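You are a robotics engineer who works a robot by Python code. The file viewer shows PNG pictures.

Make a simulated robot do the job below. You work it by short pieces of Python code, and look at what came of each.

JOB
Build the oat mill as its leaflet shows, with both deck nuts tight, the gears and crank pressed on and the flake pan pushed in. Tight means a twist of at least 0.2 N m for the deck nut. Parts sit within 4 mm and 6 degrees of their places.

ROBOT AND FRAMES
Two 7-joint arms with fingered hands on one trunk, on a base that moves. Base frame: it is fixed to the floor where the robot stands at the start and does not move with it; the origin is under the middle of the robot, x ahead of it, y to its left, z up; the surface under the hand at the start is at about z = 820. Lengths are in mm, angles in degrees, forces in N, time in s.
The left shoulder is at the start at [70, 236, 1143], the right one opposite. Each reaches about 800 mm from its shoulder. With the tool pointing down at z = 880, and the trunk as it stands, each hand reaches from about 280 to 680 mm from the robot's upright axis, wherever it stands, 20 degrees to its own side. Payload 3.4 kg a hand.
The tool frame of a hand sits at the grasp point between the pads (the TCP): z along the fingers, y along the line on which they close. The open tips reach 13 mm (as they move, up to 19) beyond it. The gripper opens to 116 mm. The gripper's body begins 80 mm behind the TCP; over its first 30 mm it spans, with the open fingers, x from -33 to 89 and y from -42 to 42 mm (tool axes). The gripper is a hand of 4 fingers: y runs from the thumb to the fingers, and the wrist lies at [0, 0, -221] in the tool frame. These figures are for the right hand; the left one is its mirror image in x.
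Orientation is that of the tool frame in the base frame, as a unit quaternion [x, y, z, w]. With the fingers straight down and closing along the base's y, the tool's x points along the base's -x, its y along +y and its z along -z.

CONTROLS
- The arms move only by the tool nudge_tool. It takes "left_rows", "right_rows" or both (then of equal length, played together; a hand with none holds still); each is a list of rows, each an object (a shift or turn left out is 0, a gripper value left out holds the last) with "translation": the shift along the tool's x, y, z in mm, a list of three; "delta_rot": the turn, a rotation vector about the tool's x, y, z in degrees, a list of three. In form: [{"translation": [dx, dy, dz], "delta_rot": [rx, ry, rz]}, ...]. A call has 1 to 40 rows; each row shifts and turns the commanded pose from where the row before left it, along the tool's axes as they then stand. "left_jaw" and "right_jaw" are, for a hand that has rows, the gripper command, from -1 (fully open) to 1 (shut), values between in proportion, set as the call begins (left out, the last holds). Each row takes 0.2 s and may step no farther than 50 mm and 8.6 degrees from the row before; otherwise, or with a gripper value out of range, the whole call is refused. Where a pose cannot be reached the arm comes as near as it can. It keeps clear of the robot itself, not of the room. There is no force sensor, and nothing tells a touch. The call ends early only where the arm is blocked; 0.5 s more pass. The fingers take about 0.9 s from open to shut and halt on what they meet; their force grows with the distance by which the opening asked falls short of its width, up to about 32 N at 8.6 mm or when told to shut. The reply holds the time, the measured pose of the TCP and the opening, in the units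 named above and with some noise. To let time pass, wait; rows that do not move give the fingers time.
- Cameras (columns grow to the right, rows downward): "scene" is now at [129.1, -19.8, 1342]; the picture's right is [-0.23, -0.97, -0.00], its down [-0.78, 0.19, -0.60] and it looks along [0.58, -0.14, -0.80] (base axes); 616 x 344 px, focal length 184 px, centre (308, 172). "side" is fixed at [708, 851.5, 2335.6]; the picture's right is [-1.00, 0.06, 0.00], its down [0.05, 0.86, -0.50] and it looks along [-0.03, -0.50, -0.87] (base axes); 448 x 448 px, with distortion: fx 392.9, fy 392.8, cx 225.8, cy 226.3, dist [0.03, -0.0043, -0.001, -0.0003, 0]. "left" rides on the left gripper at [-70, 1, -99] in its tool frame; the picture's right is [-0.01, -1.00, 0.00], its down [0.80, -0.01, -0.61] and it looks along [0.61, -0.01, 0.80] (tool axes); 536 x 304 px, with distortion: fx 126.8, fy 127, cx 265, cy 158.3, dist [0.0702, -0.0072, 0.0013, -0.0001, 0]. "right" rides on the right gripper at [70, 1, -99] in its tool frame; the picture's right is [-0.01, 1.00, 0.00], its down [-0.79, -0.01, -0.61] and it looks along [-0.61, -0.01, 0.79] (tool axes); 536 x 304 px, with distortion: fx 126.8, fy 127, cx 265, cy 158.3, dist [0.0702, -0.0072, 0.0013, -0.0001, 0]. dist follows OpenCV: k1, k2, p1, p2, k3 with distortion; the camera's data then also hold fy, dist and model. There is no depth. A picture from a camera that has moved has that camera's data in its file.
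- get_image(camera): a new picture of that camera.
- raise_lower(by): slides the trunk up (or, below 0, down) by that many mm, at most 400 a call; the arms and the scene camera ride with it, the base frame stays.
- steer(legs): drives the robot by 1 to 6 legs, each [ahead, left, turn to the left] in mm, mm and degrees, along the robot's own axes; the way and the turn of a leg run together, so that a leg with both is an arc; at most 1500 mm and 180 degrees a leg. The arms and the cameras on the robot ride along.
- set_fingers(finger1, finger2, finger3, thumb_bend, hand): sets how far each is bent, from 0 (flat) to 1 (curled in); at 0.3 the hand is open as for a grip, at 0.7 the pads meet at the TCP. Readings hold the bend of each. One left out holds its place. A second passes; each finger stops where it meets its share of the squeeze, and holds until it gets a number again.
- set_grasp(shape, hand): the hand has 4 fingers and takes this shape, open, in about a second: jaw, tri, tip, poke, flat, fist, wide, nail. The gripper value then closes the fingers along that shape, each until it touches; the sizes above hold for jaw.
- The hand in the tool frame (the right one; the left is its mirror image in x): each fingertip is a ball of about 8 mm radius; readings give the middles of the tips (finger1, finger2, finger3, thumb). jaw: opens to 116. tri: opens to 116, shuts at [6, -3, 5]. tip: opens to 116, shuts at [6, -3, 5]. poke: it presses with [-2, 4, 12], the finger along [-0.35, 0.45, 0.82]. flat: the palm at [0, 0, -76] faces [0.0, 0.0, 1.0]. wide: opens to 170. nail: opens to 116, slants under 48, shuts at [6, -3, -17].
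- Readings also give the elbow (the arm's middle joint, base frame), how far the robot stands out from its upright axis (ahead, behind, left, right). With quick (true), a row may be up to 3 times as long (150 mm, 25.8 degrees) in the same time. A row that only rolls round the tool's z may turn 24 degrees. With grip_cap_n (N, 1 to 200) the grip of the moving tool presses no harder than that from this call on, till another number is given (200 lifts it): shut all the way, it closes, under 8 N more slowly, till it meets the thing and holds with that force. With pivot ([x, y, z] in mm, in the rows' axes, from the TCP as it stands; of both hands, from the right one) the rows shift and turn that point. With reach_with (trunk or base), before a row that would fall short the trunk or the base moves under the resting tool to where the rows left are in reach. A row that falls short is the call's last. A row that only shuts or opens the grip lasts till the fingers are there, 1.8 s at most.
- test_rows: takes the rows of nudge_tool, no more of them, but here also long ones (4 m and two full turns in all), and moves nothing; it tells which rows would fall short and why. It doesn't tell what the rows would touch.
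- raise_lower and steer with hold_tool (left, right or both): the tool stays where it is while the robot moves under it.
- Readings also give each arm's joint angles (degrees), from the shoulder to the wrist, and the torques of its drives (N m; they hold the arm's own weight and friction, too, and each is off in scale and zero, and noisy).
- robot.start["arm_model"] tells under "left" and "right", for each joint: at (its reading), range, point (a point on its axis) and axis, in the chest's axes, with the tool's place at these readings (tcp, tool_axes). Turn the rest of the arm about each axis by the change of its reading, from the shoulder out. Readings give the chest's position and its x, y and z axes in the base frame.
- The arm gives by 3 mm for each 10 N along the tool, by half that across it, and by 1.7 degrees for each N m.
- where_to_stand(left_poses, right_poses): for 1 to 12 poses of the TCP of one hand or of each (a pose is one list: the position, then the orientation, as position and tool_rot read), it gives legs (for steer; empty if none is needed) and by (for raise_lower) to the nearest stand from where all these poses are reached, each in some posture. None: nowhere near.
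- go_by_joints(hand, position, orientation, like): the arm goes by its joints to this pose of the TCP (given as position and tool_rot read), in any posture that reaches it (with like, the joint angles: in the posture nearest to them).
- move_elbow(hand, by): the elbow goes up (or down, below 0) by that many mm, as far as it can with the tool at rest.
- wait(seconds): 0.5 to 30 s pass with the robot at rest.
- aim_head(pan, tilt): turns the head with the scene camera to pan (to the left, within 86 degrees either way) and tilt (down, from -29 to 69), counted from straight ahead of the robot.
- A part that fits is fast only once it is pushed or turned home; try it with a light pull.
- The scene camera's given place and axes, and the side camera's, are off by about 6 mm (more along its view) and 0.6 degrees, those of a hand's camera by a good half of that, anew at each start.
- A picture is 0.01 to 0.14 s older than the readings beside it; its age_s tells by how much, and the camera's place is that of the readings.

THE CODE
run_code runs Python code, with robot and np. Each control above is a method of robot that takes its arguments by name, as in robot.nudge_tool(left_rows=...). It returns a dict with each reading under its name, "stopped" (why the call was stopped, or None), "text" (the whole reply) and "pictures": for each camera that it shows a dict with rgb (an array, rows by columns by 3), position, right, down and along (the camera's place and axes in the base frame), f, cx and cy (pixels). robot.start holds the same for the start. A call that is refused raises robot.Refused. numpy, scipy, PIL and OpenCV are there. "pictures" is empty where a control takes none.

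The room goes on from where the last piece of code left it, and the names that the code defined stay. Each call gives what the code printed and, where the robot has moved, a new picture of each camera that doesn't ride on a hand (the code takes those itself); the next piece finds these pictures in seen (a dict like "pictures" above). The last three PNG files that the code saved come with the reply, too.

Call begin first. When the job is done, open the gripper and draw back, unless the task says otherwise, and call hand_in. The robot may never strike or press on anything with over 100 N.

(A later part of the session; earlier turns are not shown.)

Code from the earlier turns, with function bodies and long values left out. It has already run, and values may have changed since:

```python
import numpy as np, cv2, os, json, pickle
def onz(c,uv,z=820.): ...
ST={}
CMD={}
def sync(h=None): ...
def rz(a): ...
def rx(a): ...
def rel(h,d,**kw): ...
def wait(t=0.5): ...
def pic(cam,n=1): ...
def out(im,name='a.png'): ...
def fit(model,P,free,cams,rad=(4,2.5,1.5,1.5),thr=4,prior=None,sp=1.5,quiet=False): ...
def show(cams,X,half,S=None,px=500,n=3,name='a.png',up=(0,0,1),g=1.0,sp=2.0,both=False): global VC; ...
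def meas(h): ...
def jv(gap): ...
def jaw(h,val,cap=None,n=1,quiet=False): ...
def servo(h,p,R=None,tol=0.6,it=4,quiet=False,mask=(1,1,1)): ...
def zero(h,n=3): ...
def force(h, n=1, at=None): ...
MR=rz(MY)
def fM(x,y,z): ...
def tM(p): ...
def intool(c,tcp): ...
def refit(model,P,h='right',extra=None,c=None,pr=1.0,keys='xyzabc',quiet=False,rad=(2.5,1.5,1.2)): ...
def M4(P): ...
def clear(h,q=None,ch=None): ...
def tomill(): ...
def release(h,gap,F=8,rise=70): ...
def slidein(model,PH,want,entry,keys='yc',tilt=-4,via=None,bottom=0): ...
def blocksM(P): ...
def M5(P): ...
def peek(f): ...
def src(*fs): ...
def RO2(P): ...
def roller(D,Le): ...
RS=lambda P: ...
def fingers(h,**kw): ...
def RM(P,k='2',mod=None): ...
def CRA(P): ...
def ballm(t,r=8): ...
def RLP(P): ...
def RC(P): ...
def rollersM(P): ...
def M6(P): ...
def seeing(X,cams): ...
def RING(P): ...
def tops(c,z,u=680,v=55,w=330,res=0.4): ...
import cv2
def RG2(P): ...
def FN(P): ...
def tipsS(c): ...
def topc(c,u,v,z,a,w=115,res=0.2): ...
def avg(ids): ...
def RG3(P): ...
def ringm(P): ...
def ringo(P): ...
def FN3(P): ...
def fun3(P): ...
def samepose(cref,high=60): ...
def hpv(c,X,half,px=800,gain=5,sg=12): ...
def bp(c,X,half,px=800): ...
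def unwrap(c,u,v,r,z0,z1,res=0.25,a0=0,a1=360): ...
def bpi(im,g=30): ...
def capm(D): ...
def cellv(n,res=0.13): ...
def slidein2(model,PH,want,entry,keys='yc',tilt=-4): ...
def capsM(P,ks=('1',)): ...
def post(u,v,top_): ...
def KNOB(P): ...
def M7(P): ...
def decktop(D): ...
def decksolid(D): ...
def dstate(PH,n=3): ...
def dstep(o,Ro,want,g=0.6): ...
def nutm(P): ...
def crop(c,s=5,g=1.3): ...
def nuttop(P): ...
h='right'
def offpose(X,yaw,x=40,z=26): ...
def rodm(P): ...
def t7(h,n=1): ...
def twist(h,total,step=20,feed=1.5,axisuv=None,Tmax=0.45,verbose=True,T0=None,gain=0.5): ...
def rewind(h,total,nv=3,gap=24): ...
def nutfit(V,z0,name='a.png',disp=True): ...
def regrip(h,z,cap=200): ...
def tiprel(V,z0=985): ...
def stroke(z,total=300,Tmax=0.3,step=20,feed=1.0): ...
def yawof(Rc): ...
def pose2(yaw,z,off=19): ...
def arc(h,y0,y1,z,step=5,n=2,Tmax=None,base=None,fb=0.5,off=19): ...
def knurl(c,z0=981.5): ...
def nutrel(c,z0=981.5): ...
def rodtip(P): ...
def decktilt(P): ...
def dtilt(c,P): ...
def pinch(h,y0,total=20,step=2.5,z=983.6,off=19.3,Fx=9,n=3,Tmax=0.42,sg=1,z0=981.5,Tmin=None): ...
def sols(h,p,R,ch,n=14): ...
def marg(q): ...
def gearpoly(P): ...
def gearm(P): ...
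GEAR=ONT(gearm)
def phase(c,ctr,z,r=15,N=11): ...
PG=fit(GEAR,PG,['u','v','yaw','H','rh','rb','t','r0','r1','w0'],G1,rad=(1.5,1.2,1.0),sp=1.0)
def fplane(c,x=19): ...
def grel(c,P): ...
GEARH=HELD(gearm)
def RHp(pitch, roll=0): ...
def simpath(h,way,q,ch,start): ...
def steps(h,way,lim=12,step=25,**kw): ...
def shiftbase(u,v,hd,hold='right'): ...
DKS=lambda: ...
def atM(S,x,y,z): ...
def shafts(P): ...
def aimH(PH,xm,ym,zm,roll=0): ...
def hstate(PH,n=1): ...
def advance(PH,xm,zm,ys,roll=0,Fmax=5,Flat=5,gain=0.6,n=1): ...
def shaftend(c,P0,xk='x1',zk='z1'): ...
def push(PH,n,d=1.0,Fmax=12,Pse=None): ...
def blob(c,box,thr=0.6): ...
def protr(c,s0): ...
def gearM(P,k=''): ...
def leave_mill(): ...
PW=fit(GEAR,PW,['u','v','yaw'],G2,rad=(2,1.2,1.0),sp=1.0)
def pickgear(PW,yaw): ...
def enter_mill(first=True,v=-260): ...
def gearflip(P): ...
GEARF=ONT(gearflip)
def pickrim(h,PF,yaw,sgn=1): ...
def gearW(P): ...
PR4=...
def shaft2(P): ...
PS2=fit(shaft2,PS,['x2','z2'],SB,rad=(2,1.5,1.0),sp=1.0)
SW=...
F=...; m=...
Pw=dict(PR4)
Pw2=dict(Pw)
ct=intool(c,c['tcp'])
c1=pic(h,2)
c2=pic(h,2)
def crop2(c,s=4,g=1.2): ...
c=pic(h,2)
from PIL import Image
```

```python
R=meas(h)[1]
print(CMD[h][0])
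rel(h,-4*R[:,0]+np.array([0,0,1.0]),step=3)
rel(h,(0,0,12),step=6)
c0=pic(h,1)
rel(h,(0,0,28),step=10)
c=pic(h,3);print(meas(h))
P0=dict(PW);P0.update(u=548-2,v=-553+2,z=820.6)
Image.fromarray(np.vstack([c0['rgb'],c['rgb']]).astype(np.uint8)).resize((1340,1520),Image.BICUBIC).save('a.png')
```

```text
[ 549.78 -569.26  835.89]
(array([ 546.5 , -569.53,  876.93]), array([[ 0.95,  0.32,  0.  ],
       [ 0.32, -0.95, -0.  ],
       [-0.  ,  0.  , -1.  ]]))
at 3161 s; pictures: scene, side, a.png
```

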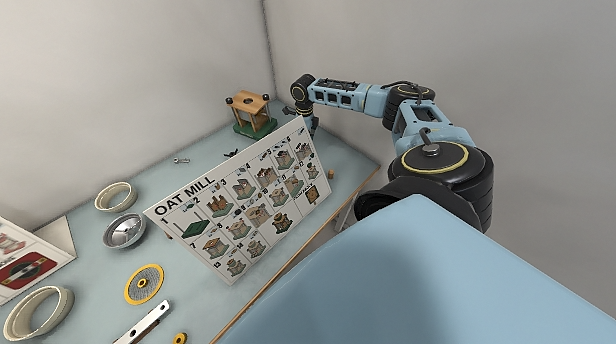

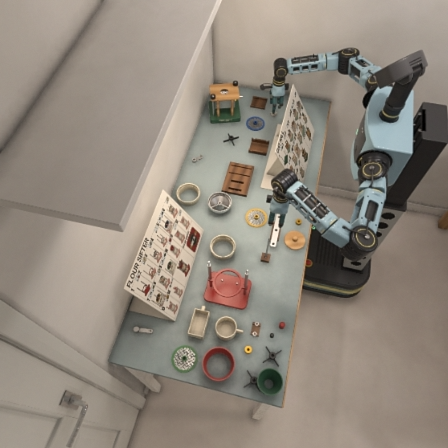

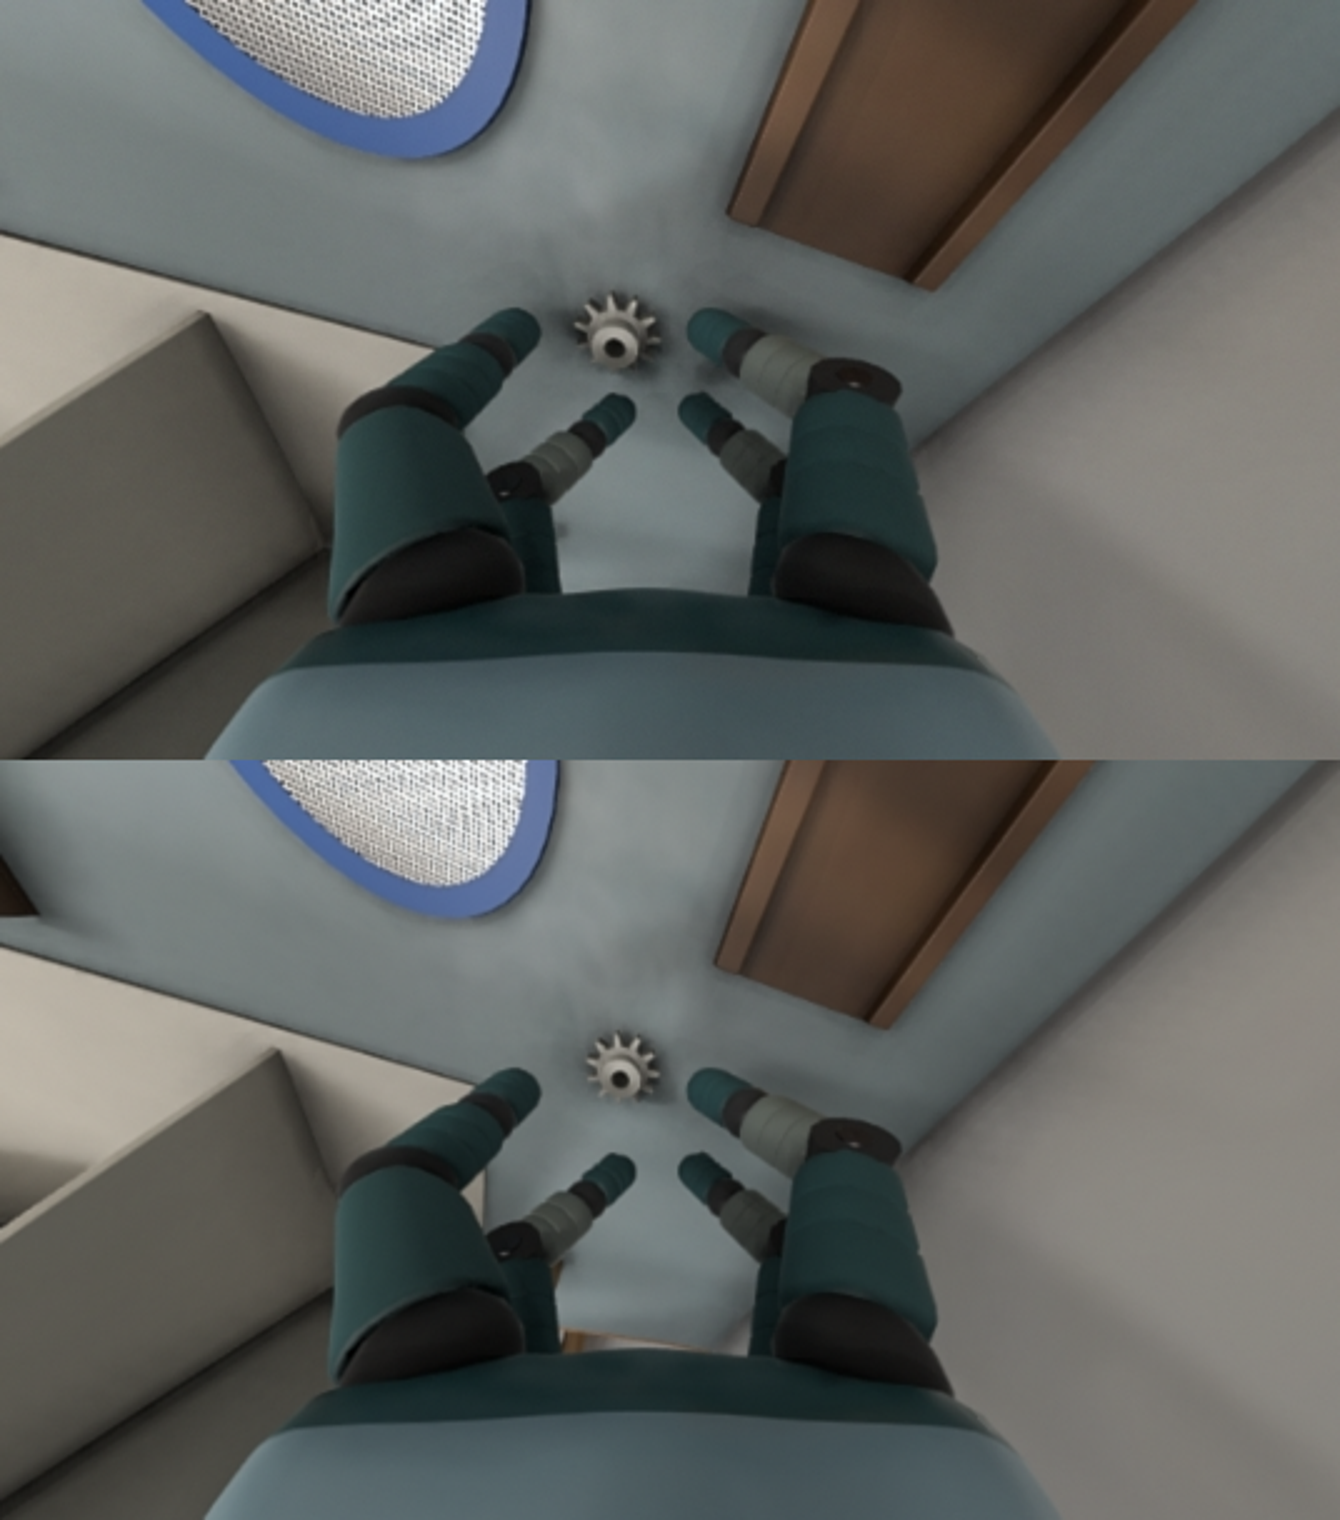

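```python
jaw(h,jv(40),cap=200)
print(ST['right_shape'],ST['right_fingertips'])
c=pic(h,3)
X=onz(c,(248.3,127.5),837.2);print(X)
best=[]
for yw in np.arange(0,33,6):
    P0=dict(PW);P0.update(u=X[0],v=X[1],z=820.6,yaw=yw)
    P1=fit(GEAR,P0,['u','v','yaw'],[c],rad=(2,1.5,1.2,1.0),sp=1.0,quiet=True);print(yw,P1['u'],P1['v'],P1['yaw']%32.727)
    best.append(P1)
show([c],(X[0],X[1],828),30,GEAR(best[0]),px=600,n=1,both=True)
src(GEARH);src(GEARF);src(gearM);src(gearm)
```

```text
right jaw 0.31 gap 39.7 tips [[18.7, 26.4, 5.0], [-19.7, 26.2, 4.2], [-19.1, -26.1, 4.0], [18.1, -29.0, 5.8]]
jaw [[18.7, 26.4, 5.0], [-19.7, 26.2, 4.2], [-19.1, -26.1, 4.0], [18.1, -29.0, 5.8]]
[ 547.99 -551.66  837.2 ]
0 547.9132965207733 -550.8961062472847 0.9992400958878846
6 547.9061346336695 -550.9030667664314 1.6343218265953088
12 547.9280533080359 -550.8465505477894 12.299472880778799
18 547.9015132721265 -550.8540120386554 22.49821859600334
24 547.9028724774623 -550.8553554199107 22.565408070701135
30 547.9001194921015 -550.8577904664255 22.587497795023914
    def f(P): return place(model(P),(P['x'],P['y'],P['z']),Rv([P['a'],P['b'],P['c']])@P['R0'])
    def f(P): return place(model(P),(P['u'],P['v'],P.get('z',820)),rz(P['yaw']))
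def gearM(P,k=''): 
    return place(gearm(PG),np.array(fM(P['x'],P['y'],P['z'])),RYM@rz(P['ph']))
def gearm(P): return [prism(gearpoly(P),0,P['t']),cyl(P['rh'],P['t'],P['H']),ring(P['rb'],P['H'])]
at 3162 s; pictures: scene, side, a.png
```

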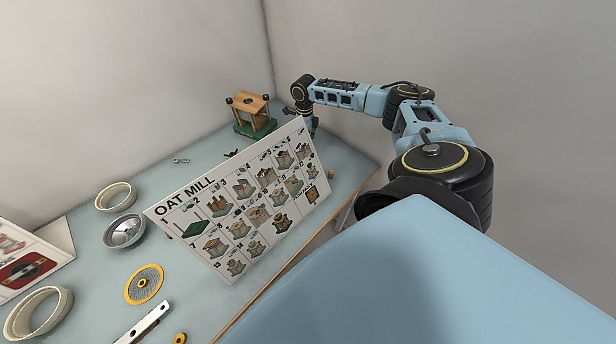

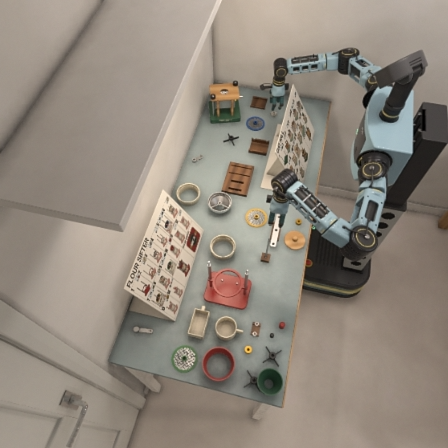

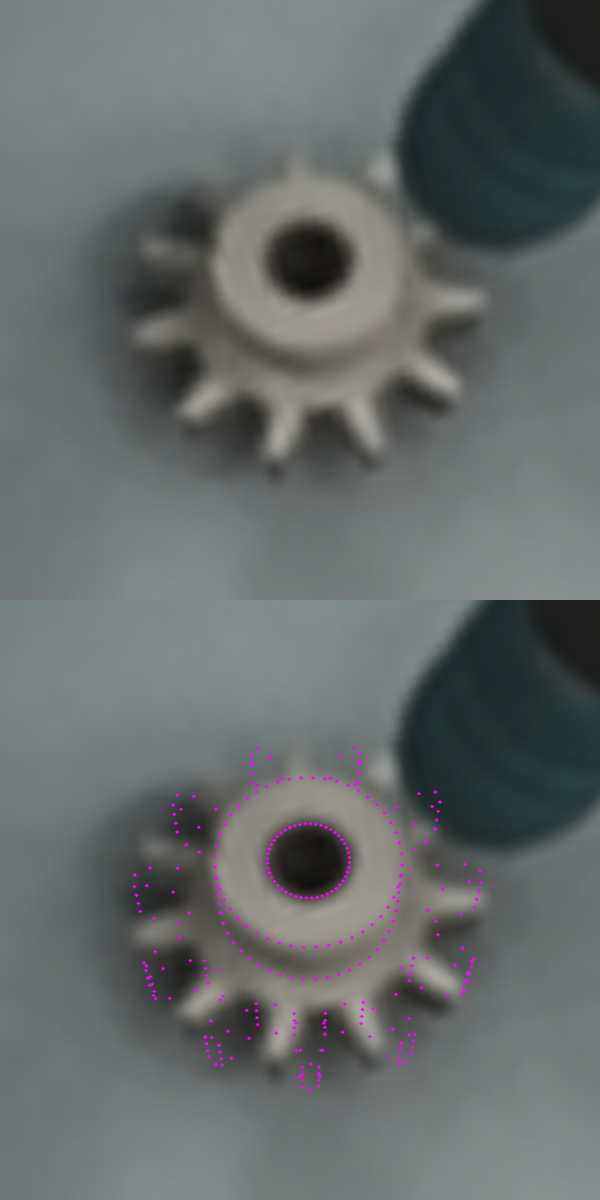

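```python
ims=[]
for k in (2,4):
    show([c],(X[0],X[1],828),24,GEAR(best[k]),px=600,n=1,name='t.png');ims.append(np.array(Image.open('t.png').convert('RGB')))
Image.fromarray(np.hstack(ims)).save('a.png');import os;os.remove('t.png')
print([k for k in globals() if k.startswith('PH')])
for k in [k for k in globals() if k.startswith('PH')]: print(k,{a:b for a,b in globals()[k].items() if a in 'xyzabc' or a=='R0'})
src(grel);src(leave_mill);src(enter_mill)
```

```text
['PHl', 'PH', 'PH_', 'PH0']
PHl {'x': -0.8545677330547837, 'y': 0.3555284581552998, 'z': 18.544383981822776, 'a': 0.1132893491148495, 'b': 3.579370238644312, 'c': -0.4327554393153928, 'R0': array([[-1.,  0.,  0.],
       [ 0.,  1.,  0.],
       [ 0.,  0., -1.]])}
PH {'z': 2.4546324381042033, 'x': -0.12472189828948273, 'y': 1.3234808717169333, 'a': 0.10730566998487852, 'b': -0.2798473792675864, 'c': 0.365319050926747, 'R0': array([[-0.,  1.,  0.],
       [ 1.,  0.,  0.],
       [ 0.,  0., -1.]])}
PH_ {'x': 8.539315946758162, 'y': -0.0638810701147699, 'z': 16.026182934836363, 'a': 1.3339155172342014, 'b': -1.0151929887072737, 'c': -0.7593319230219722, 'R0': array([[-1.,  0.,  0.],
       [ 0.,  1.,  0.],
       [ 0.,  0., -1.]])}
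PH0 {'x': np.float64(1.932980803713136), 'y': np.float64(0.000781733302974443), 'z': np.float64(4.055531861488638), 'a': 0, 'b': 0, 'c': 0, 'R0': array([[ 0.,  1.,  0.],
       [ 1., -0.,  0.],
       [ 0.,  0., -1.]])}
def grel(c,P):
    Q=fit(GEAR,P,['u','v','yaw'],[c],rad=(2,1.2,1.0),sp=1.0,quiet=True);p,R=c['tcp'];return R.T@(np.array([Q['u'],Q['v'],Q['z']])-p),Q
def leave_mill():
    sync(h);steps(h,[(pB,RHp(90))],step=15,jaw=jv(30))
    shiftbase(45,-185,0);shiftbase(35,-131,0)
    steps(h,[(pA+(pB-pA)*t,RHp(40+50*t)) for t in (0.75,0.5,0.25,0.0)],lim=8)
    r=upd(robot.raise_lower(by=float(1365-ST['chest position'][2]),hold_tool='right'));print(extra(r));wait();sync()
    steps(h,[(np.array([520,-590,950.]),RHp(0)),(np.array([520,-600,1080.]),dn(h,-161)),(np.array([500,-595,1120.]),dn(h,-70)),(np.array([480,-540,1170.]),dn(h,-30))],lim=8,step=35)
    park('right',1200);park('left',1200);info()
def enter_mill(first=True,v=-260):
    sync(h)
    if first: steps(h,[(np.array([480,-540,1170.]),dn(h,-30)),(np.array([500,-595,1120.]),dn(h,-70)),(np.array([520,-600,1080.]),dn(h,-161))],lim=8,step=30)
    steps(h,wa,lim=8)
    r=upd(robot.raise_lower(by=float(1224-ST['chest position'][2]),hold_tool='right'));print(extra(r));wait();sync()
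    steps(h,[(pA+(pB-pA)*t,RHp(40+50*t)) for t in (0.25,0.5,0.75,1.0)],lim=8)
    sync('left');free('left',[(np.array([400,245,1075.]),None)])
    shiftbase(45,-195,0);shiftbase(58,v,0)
at 3162 s; pictures: a.png
```

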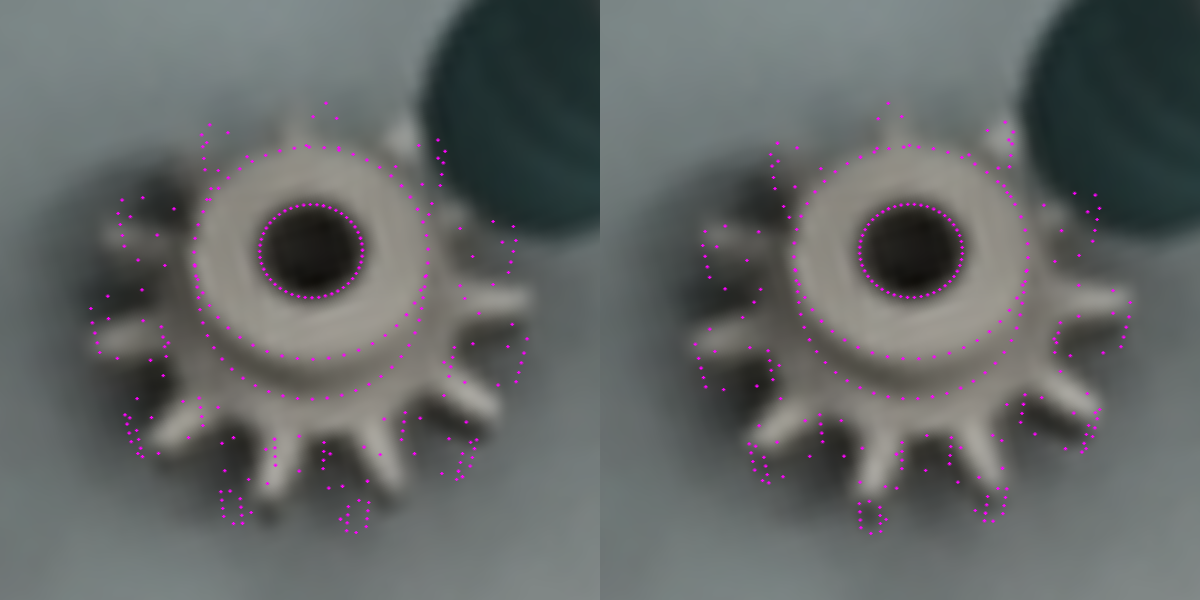

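```python
PW=best[4];print(PW['u'],PW['v'],PW['yaw'])
sync(h)
steps(h,SW[::-1],lim=8,step=15,jaw=jv(18))
print(tM(meas(h)[0]))
c=pic(h,3)
print(PS2); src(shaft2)
Image.fromarray(c['rgb'].astype(np.uint8)).resize((1608,912),Image.BICUBIC).save('a.png')
```

```text
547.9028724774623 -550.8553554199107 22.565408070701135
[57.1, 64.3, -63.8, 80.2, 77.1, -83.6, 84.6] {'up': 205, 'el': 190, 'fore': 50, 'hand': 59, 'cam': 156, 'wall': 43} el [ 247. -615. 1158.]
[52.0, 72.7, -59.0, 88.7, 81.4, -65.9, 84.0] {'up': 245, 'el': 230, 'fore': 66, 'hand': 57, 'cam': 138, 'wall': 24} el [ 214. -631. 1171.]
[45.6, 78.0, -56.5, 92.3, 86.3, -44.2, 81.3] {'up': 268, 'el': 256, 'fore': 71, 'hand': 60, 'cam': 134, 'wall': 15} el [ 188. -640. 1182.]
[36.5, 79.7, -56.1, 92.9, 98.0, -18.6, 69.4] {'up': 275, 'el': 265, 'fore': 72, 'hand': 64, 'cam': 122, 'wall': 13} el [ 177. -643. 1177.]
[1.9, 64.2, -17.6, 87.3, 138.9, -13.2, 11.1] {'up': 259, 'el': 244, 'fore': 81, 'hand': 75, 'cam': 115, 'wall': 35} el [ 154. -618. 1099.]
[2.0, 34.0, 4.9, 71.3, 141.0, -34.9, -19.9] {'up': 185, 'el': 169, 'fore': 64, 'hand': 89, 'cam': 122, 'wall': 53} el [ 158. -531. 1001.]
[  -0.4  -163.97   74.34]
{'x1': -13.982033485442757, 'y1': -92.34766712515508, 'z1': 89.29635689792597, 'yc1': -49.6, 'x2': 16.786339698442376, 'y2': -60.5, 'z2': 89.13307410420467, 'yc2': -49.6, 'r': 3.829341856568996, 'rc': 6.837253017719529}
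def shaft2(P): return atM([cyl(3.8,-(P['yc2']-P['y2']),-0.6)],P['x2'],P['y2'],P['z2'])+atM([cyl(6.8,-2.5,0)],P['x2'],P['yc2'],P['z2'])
at 3170 s; pictures: scene, side, a.png
```

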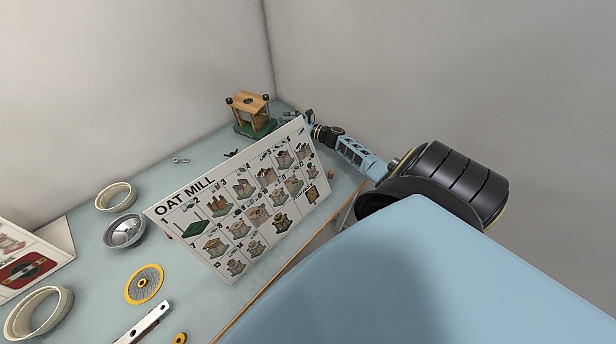

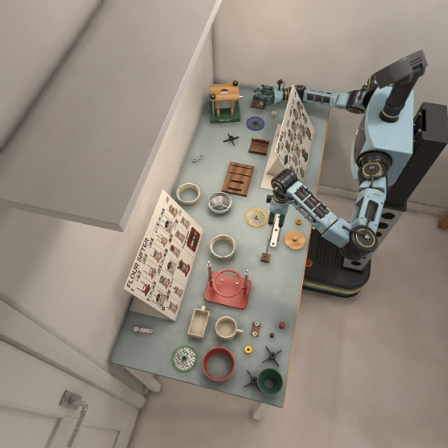

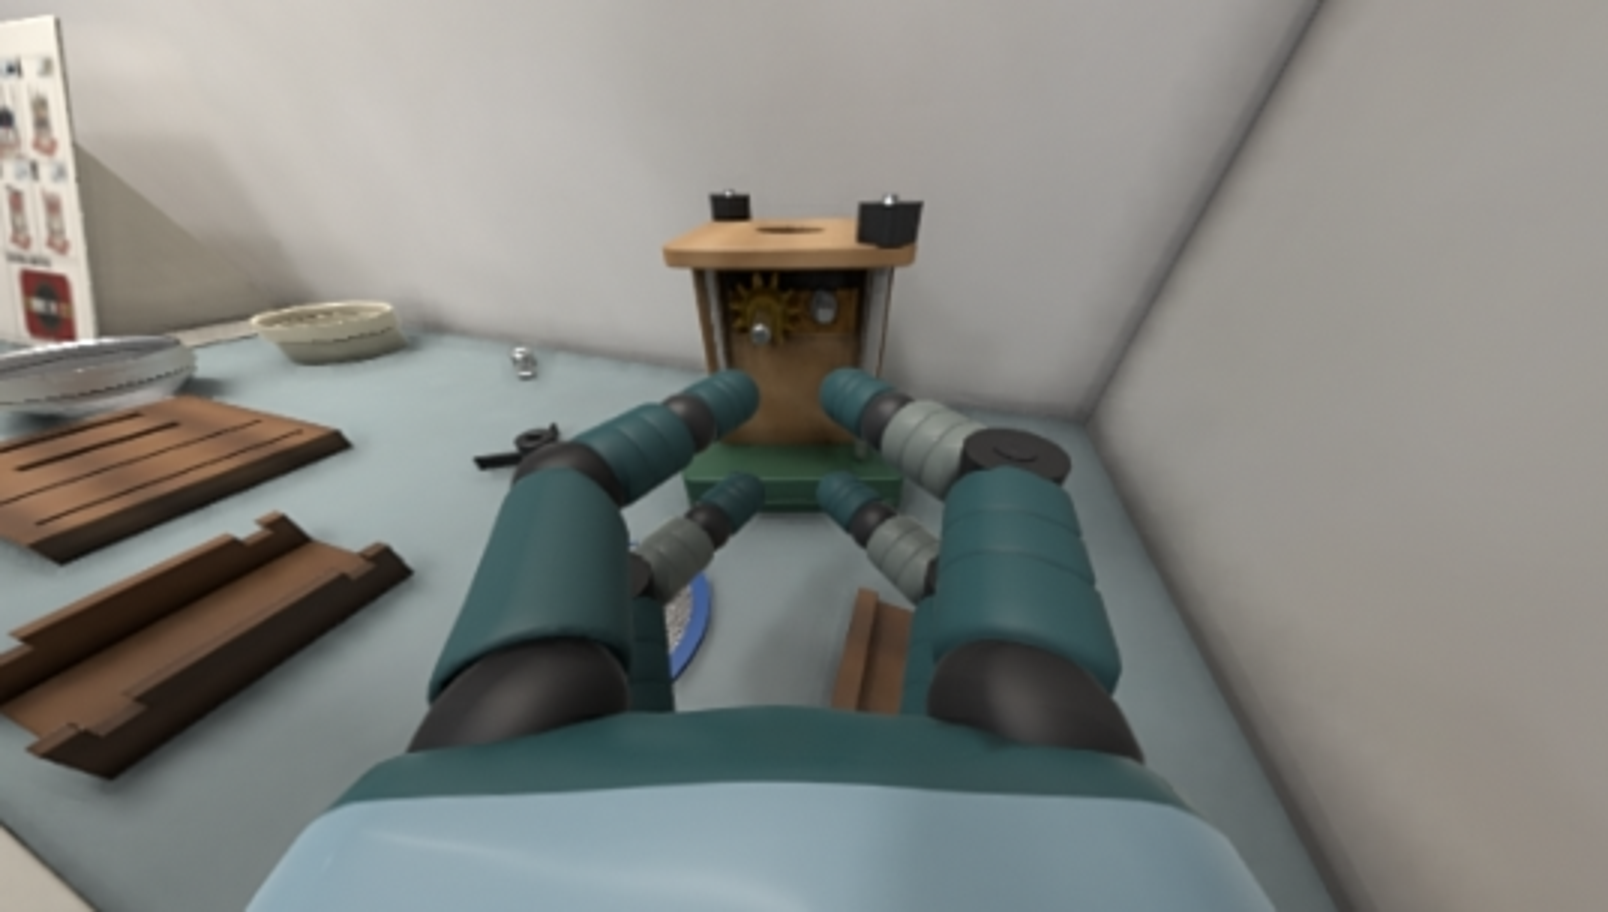

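```python
PV=dict(x=19,y=0,z=20,a=0,b=0,c=0)
way=[aimH(PV,16.7,-135,89.2,16),aimH(PV,16.7,-120,89.2,33),aimH(PV,16.7,-100,89.2,33)]
print(aimH(PV,16.7,-100,89.2,33)[1].T@MR)
steps(h,way,lim=8,step=15)
servo(h,*way[-1],tol=0.7);zero(h)
c1=pic(h,3)
PB2=dict(x=-13.9,y=-47.8,z=89.3,ph=2)
Q=fit(gearM,PB2,['x','z','ph'],[c1],rad=(2,1.2,1.0),sp=1.0)
Q2=fit(shaft2,PS2,['x2','z2'],[c1],rad=(2,1.2,1.0),sp=1.0)
show([c1],fM(5,-60,89),45,gearM(Q)+shaft2(Q2),px=800,n=1,both=True,g=1.8)
```

```text
[[ 0.54  0.    0.84]
 [ 0.84 -0.   -0.54]
 [-0.    1.   -0.  ]]
[6.4, 34.4, 3.3, 65.8, 140.8, -37.2, -4.0] {'up': 171, 'el': 156, 'fore': 66, 'hand': 103, 'cam': 157, 'wall': 43} el [ 173. -533. 1002.]
[8.5, 34.4, 0.6, 65.9, 141.0, -34.5, 13.4] {'up': 165, 'el': 149, 'fore': 56, 'hand': 96, 'cam': 176, 'wall': 55} el [ 184. -533. 1004.]
[13.8, 32.9, -1.3, 60.8, 139.6, -35.2, 12.9] {'up': 146, 'el': 131, 'fore': 45, 'hand': 101, 'cam': 187, 'wall': 59} el [ 204. -523. 1011.]
servo right [ 691.45 -542.97  923.11] e [ 0.86 -0.97  0.16] [-0.01  0.23 -0.03] n 4
fit x=-13.9(0.4) z=88.7(0.3) ph=3.9(1.6) n 212 med 0.14
fit x2=16.3(0.3) z2=88.8(0.3) n 131 med 0.1
at 3176 s; pictures: scene, side, a.png
```

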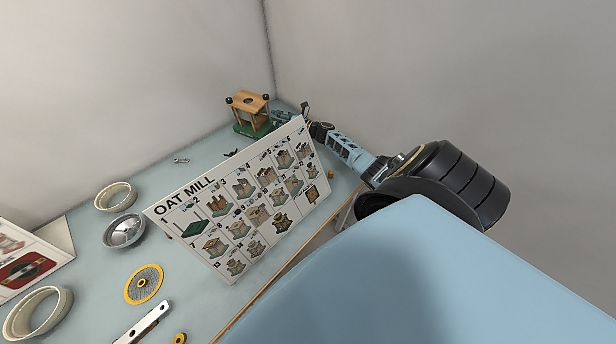

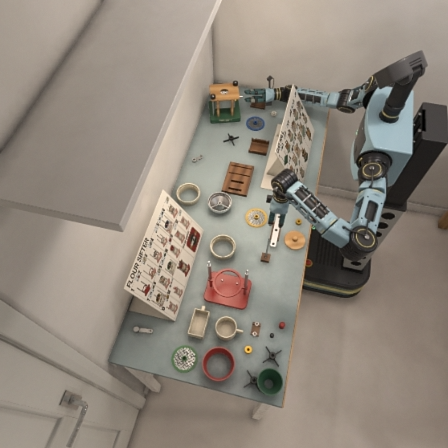

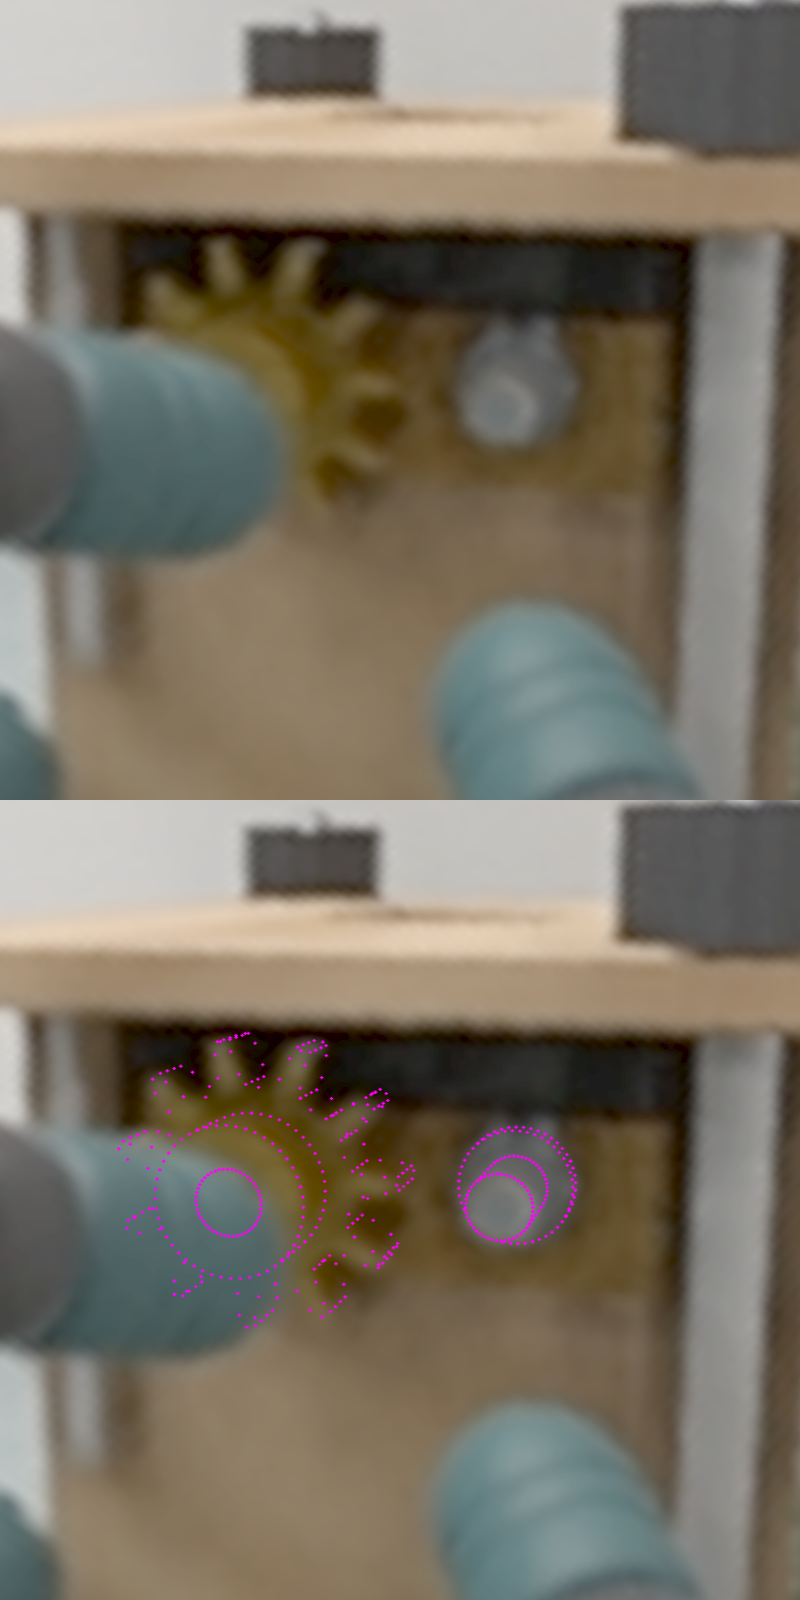

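```python
advance(PV,16.4,88.9,[-90,-82,-75,-69,-64,-60,-57,-54,-51,-48],roll=33,Fmax=4.5,Flat=4.5)
print(clear(h),ST['right_fingertips'])
c=pic(h,2)
show([c],fM(10,-65,89),60,None,px=900,n=1,g=1.8)
```

```text
y -90 front [ 16.47 -90.4   89.46] F [-0.44 -2.22 -0.05] cmd 0.6
y -82 front [ 13.9  -82.    89.29] F [-0.59 -4.22  0.88] cmd 0.6
y -75 front [ 18.32 -74.48  89.22] F [-0.63 -5.02  0.85] cmd 0.1
stop
{'up': 124, 'el': 108, 'fore': 31, 'hand': 110, 'cam': 200, 'wall': 67} [[19.1, 17.2, 4.8], [-18.7, 17.8, 4.8], [-18.8, -17.1, 4.4], [17.9, -17.3, 4.2]]
at 3179 s; pictures: scene, side, a.png
```

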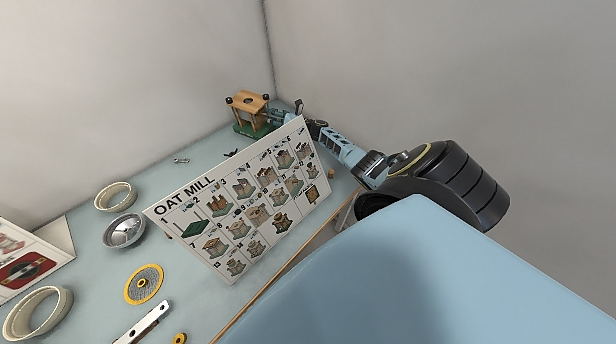

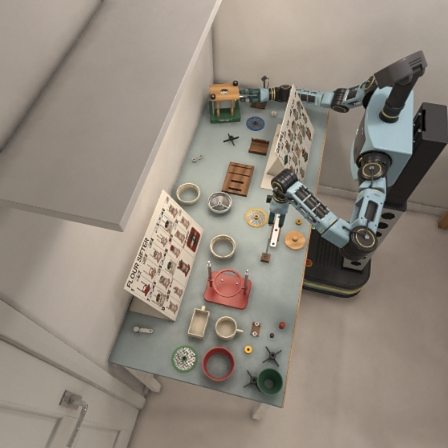

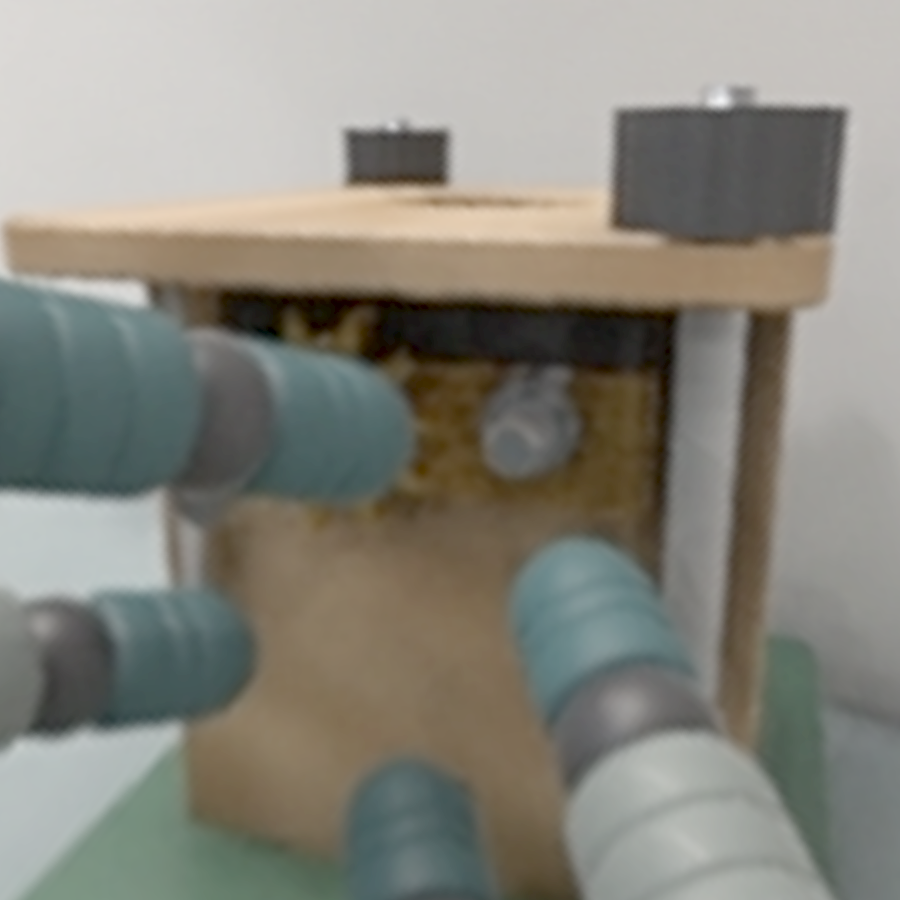

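```python
zero(h)
advance(PV,16.4,88.9,[-72,-69,-66,-63,-60,-58,-56,-54,-52,-50,-48],roll=33,Fmax=5,Flat=4.5,gain=0.4)
print(clear(h),ST['right_fingertips'],ST['right_joint angles'])
c=pic(h,2)
show([c],fM(10,-65,89),60,None,px=900,n=1,g=1.8)
```

```text
y -72 front [ 17.96 -72.18  89.89] F [ 0.06 -0.64  0.03] cmd 0.4
y -69 front [ 15.89 -68.73  88.65] F [ 0.09 -1.72  0.23] cmd 0.1
y -66 front [ 16.46 -65.61  88.5 ] F [-0.08 -1.94  0.05] cmd -0.3
y -63 front [ 16.94 -63.45  88.57] F [-0.06 -3.06  0.51] cmd 0.1
y -60 front [ 16.33 -60.5   88.15] F [-0.04 -2.95  0.66] cmd 0.6
y -58 front [ 16.87 -57.66  88.96] F [ 0.05 -1.02 -0.12] cmd 0.3
y -56 front [ 17.77 -56.25  89.38] F [ 0.18 -2.67  0.39] cmd 0.5
y -54 front [ 16.23 -52.41  88.22] F [-0.07 -4.1   0.79] cmd -1.1
y -52 front [ 16.16 -52.4   88.6 ] F [ 0.1  -1.08 -0.08] cmd -0.7
y -50 front [ 15.8  -51.09  90.51] F [-0.24 -4.1   0.38] cmd 0.4
y -48 front [ 16.44 -47.42  89.77] F [-0.43 -4.12  0.11] cmd -0.3
{'up': 104, 'el': 88, 'fore': 12, 'hand': 115, 'cam': 211, 'wall': 80} [[19.1, 16.0, 5.0], [-18.7, 17.8, 4.8], [-18.8, -17.1, 4.4], [17.5, -16.0, 4.8]] [26.9, 27.5, -4.0, 46.5, 136.3, -37.1, 9.5]
at 3187 s; pictures: scene, side, a.png
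```

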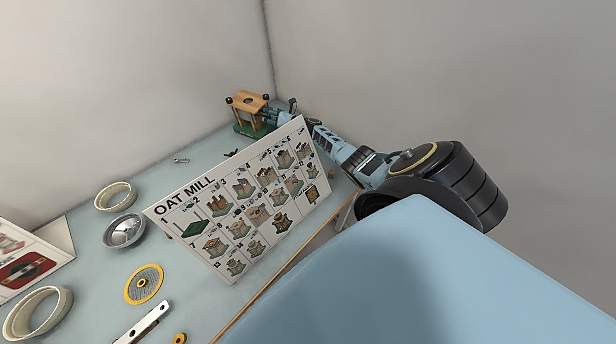

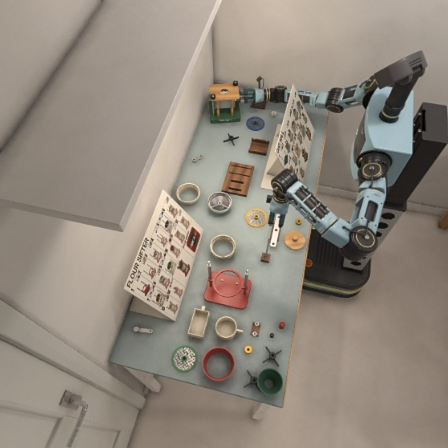

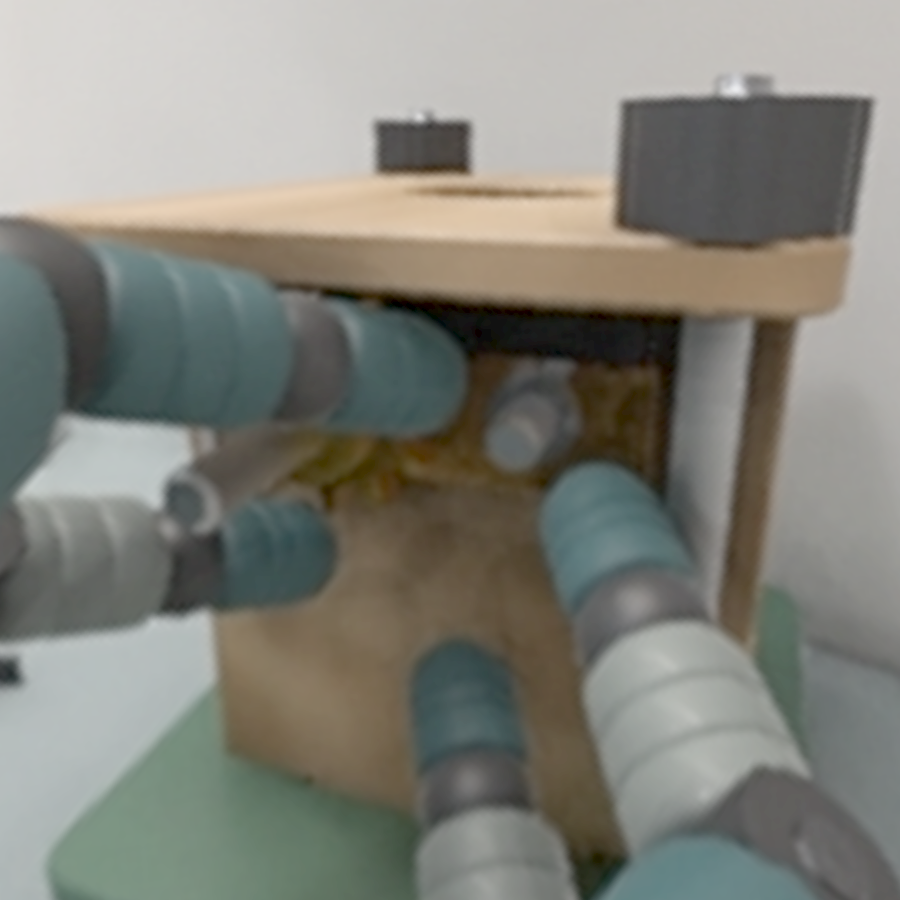

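```python
advance(PV,16.4,88.9,[-56,-70,-85],roll=33,Fmax=20,Flat=20,gain=0.3)
WUP=[aimH(PV,16.7,-135,89.2,16),aimH(PV,16.7,-120,89.2,33),aimH(PV,16.7,-100,89.2,33)]
steps(h,WUP[::-1]+SW,lim=8,step=15)
Rg,P3,cg=pickgear(PW,-165.6)
print(P3['u'],P3['v'],P3['yaw'],meas(h)[0])
show([cg],(P3['u'],P3['v'],830),40,GEAR(P3),px=700,n=1,both=True)
```

```text
y -56 front [ 16.78 -56.57  88.59] F [ 0.24 -2.02  0.38] cmd 0.4
y -70 front [ 16.22 -68.91  89.36] F [ 0.33  1.6  -0.44] cmd -0.7
y -85 front [ 17.13 -84.96  88.59] F [ 0.15  2.52 -0.67] cmd -0.6
[13.4, 31.3, 0.9, 60.8, 137.6, -35.8, 13.1] {'up': 145, 'el': 129, 'fore': 41, 'hand': 99, 'cam': 184, 'wall': 62} el [ 203. -520. 1005.]
[8.6, 33.4, 2.4, 66.0, 137.8, -35.2, 15.2] {'up': 163, 'el': 148, 'fore': 54, 'hand': 96, 'cam': 175, 'wall': 54} el [ 182. -530. 1006.]
[6.4, 31.4, 7.5, 66.4, 133.6, -38.5, -0.7] {'up': 167, 'el': 151, 'fore': 62, 'hand': 101, 'cam': 154, 'wall': 44} el [ 175. -525.  998.]
[2.5, 30.3, 9.6, 71.8, 131.3, -37.0, -14.3] {'up': 178, 'el': 162, 'fore': 60, 'hand': 88, 'cam': 122, 'wall': 53} el [ 158. -521.  991.]
[-0.8, 58.4, -9.8, 87.4, 121.2, -16.7, 23.6] {'up': 249, 'el': 234, 'fore': 79, 'hand': 74, 'cam': 114, 'wall': 47} el [ 149. -607. 1078.]
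[27.7, 78.4, -45.1, 92.5, 96.2, -21.2, 68.6] {'up': 275, 'el': 265, 'fore': 76, 'hand': 67, 'cam': 123, 'wall': 13} el [ 174. -642. 1164.]
[36.7, 76.7, -45.9, 93.1, 83.8, -46.1, 81.5] {'up': 267, 'el': 255, 'fore': 69, 'hand': 58, 'cam': 130, 'wall': 16} el [ 186. -639. 1168.]
[44.7, 69.9, -48.0, 88.0, 78.2, -70.3, 83.6] {'up': 237, 'el': 222, 'fore': 67, 'hand': 58, 'cam': 140, 'wall': 28} el [ 215. -625. 1158.]
[49.3, 62.5, -52.9, 81.2, 72.4, -86.9, 84.7] {'up': 201, 'el': 185, 'fore': 45, 'hand': 55, 'cam': 153, 'wall': 45} el [ 242. -612. 1141.]
servo right [ 529.25 -555.64  862.6 ] e [ 0.25  0.06 -0.6 ] [-0.28  0.15 -0.03] n 1
fit u=548.3(0.1) v=-551.6(0.1) yaw=22.4(0.6) n 387 med 0.14
[19.92  0.3  21.31]
[19.41  0.78 21.19]
[19.25  0.31 20.93]
841.5290253298393 [-0.49 -0.04  1.39]
841.4259946724189 [-0.19  0.01  0.82]
840.482891776915 [ 0.09 -0.31  1.44]
840.4234909647319 [-0.32 -0.2   3.64]
[18.8  -0.32 19.85]
548.2597096730058 -551.6154241421485 22.367604655147243 [ 529.37 -557.27  840.42]
at 3209 s; pictures: scene, side, a.png
```

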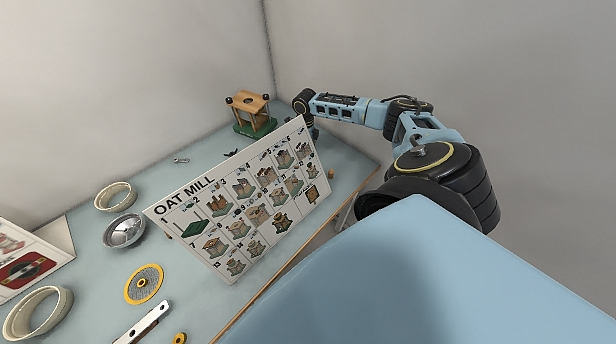

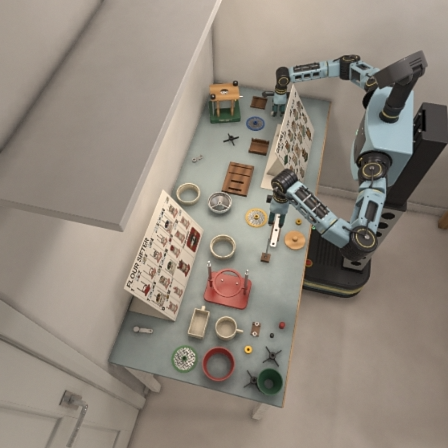

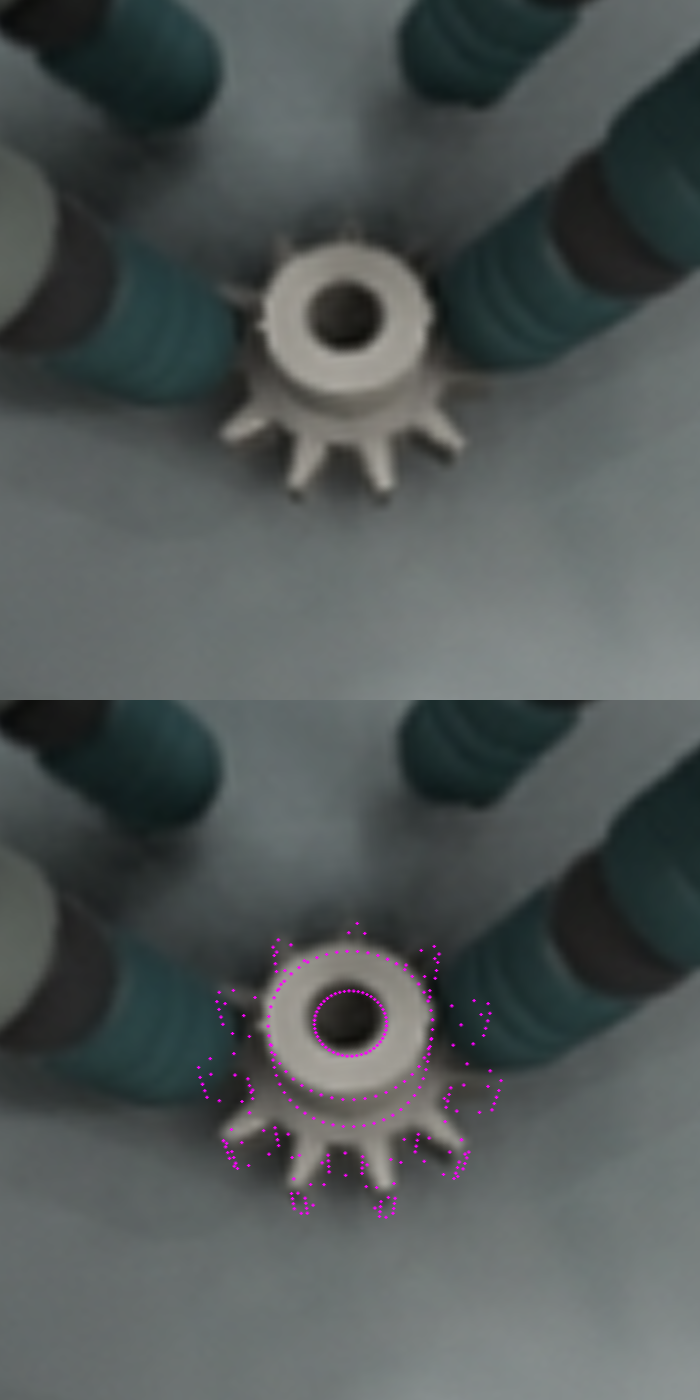

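```python
rel(h,(0,0,-0.9),step=2)
jaw(h,1,cap=7)
m=meas(h)
PH=dict(PG);PH.update(x=19,y=2,z=19.5,a=0,b=0,c=0,R0=m[1].T@rz(P3['yaw']))
c=pic(h,2)
PH=fit(GEARH,PH,list('xy'),[intool(c,c['tcp'])],rad=(4,2.5,1.5,1.2),sp=1.0)
rel(h,(0,0,10),step=5)
c=pic(h,2);PH=refit(GEARH,PH,c=c,pr=2)
print(ST['right_fingertips'])
rel(h,(0,0,8),step=5)
c=pic(h,2);PH=refit(GEARH,PH,c=c,pr=2)
ct=intool(c,c['tcp'])
show([ct],(19,2,12),30,GEARH(PH),px=600,n=1,both=True,up=(1,0,0))
```

```text
right jaw 1 gap 11.3 tips [[19.3, 16.9, 6.0], [-18.6, 10.3, 5.0], [-19.1, -9.6, 4.5], [18.6, -17.8, 4.9]]
fit x=19.0(0.1) y=-0.8(0.1) n 273 med 0.17
fit x=18.4(0.6) y=-0.4(0.4) z=19.6(1.0) a=0.5(1.4) b=-1.3(1.7) c=-1.5(1.0) n 211 med 0.16
[[18.4, 15.1, 5.7], [-18.9, 5.9, 2.9], [-18.7, -5.5, 3.3], [17.8, -15.8, 3.1]]
fit x=18.3(0.5) y=-0.8(0.4) z=19.8(1.0) a=1.5(1.4) b=-1.3(1.3) c=-1.0(1.0) n 213 med 0.17
at 3212 s; pictures: scene, side, a.png
```

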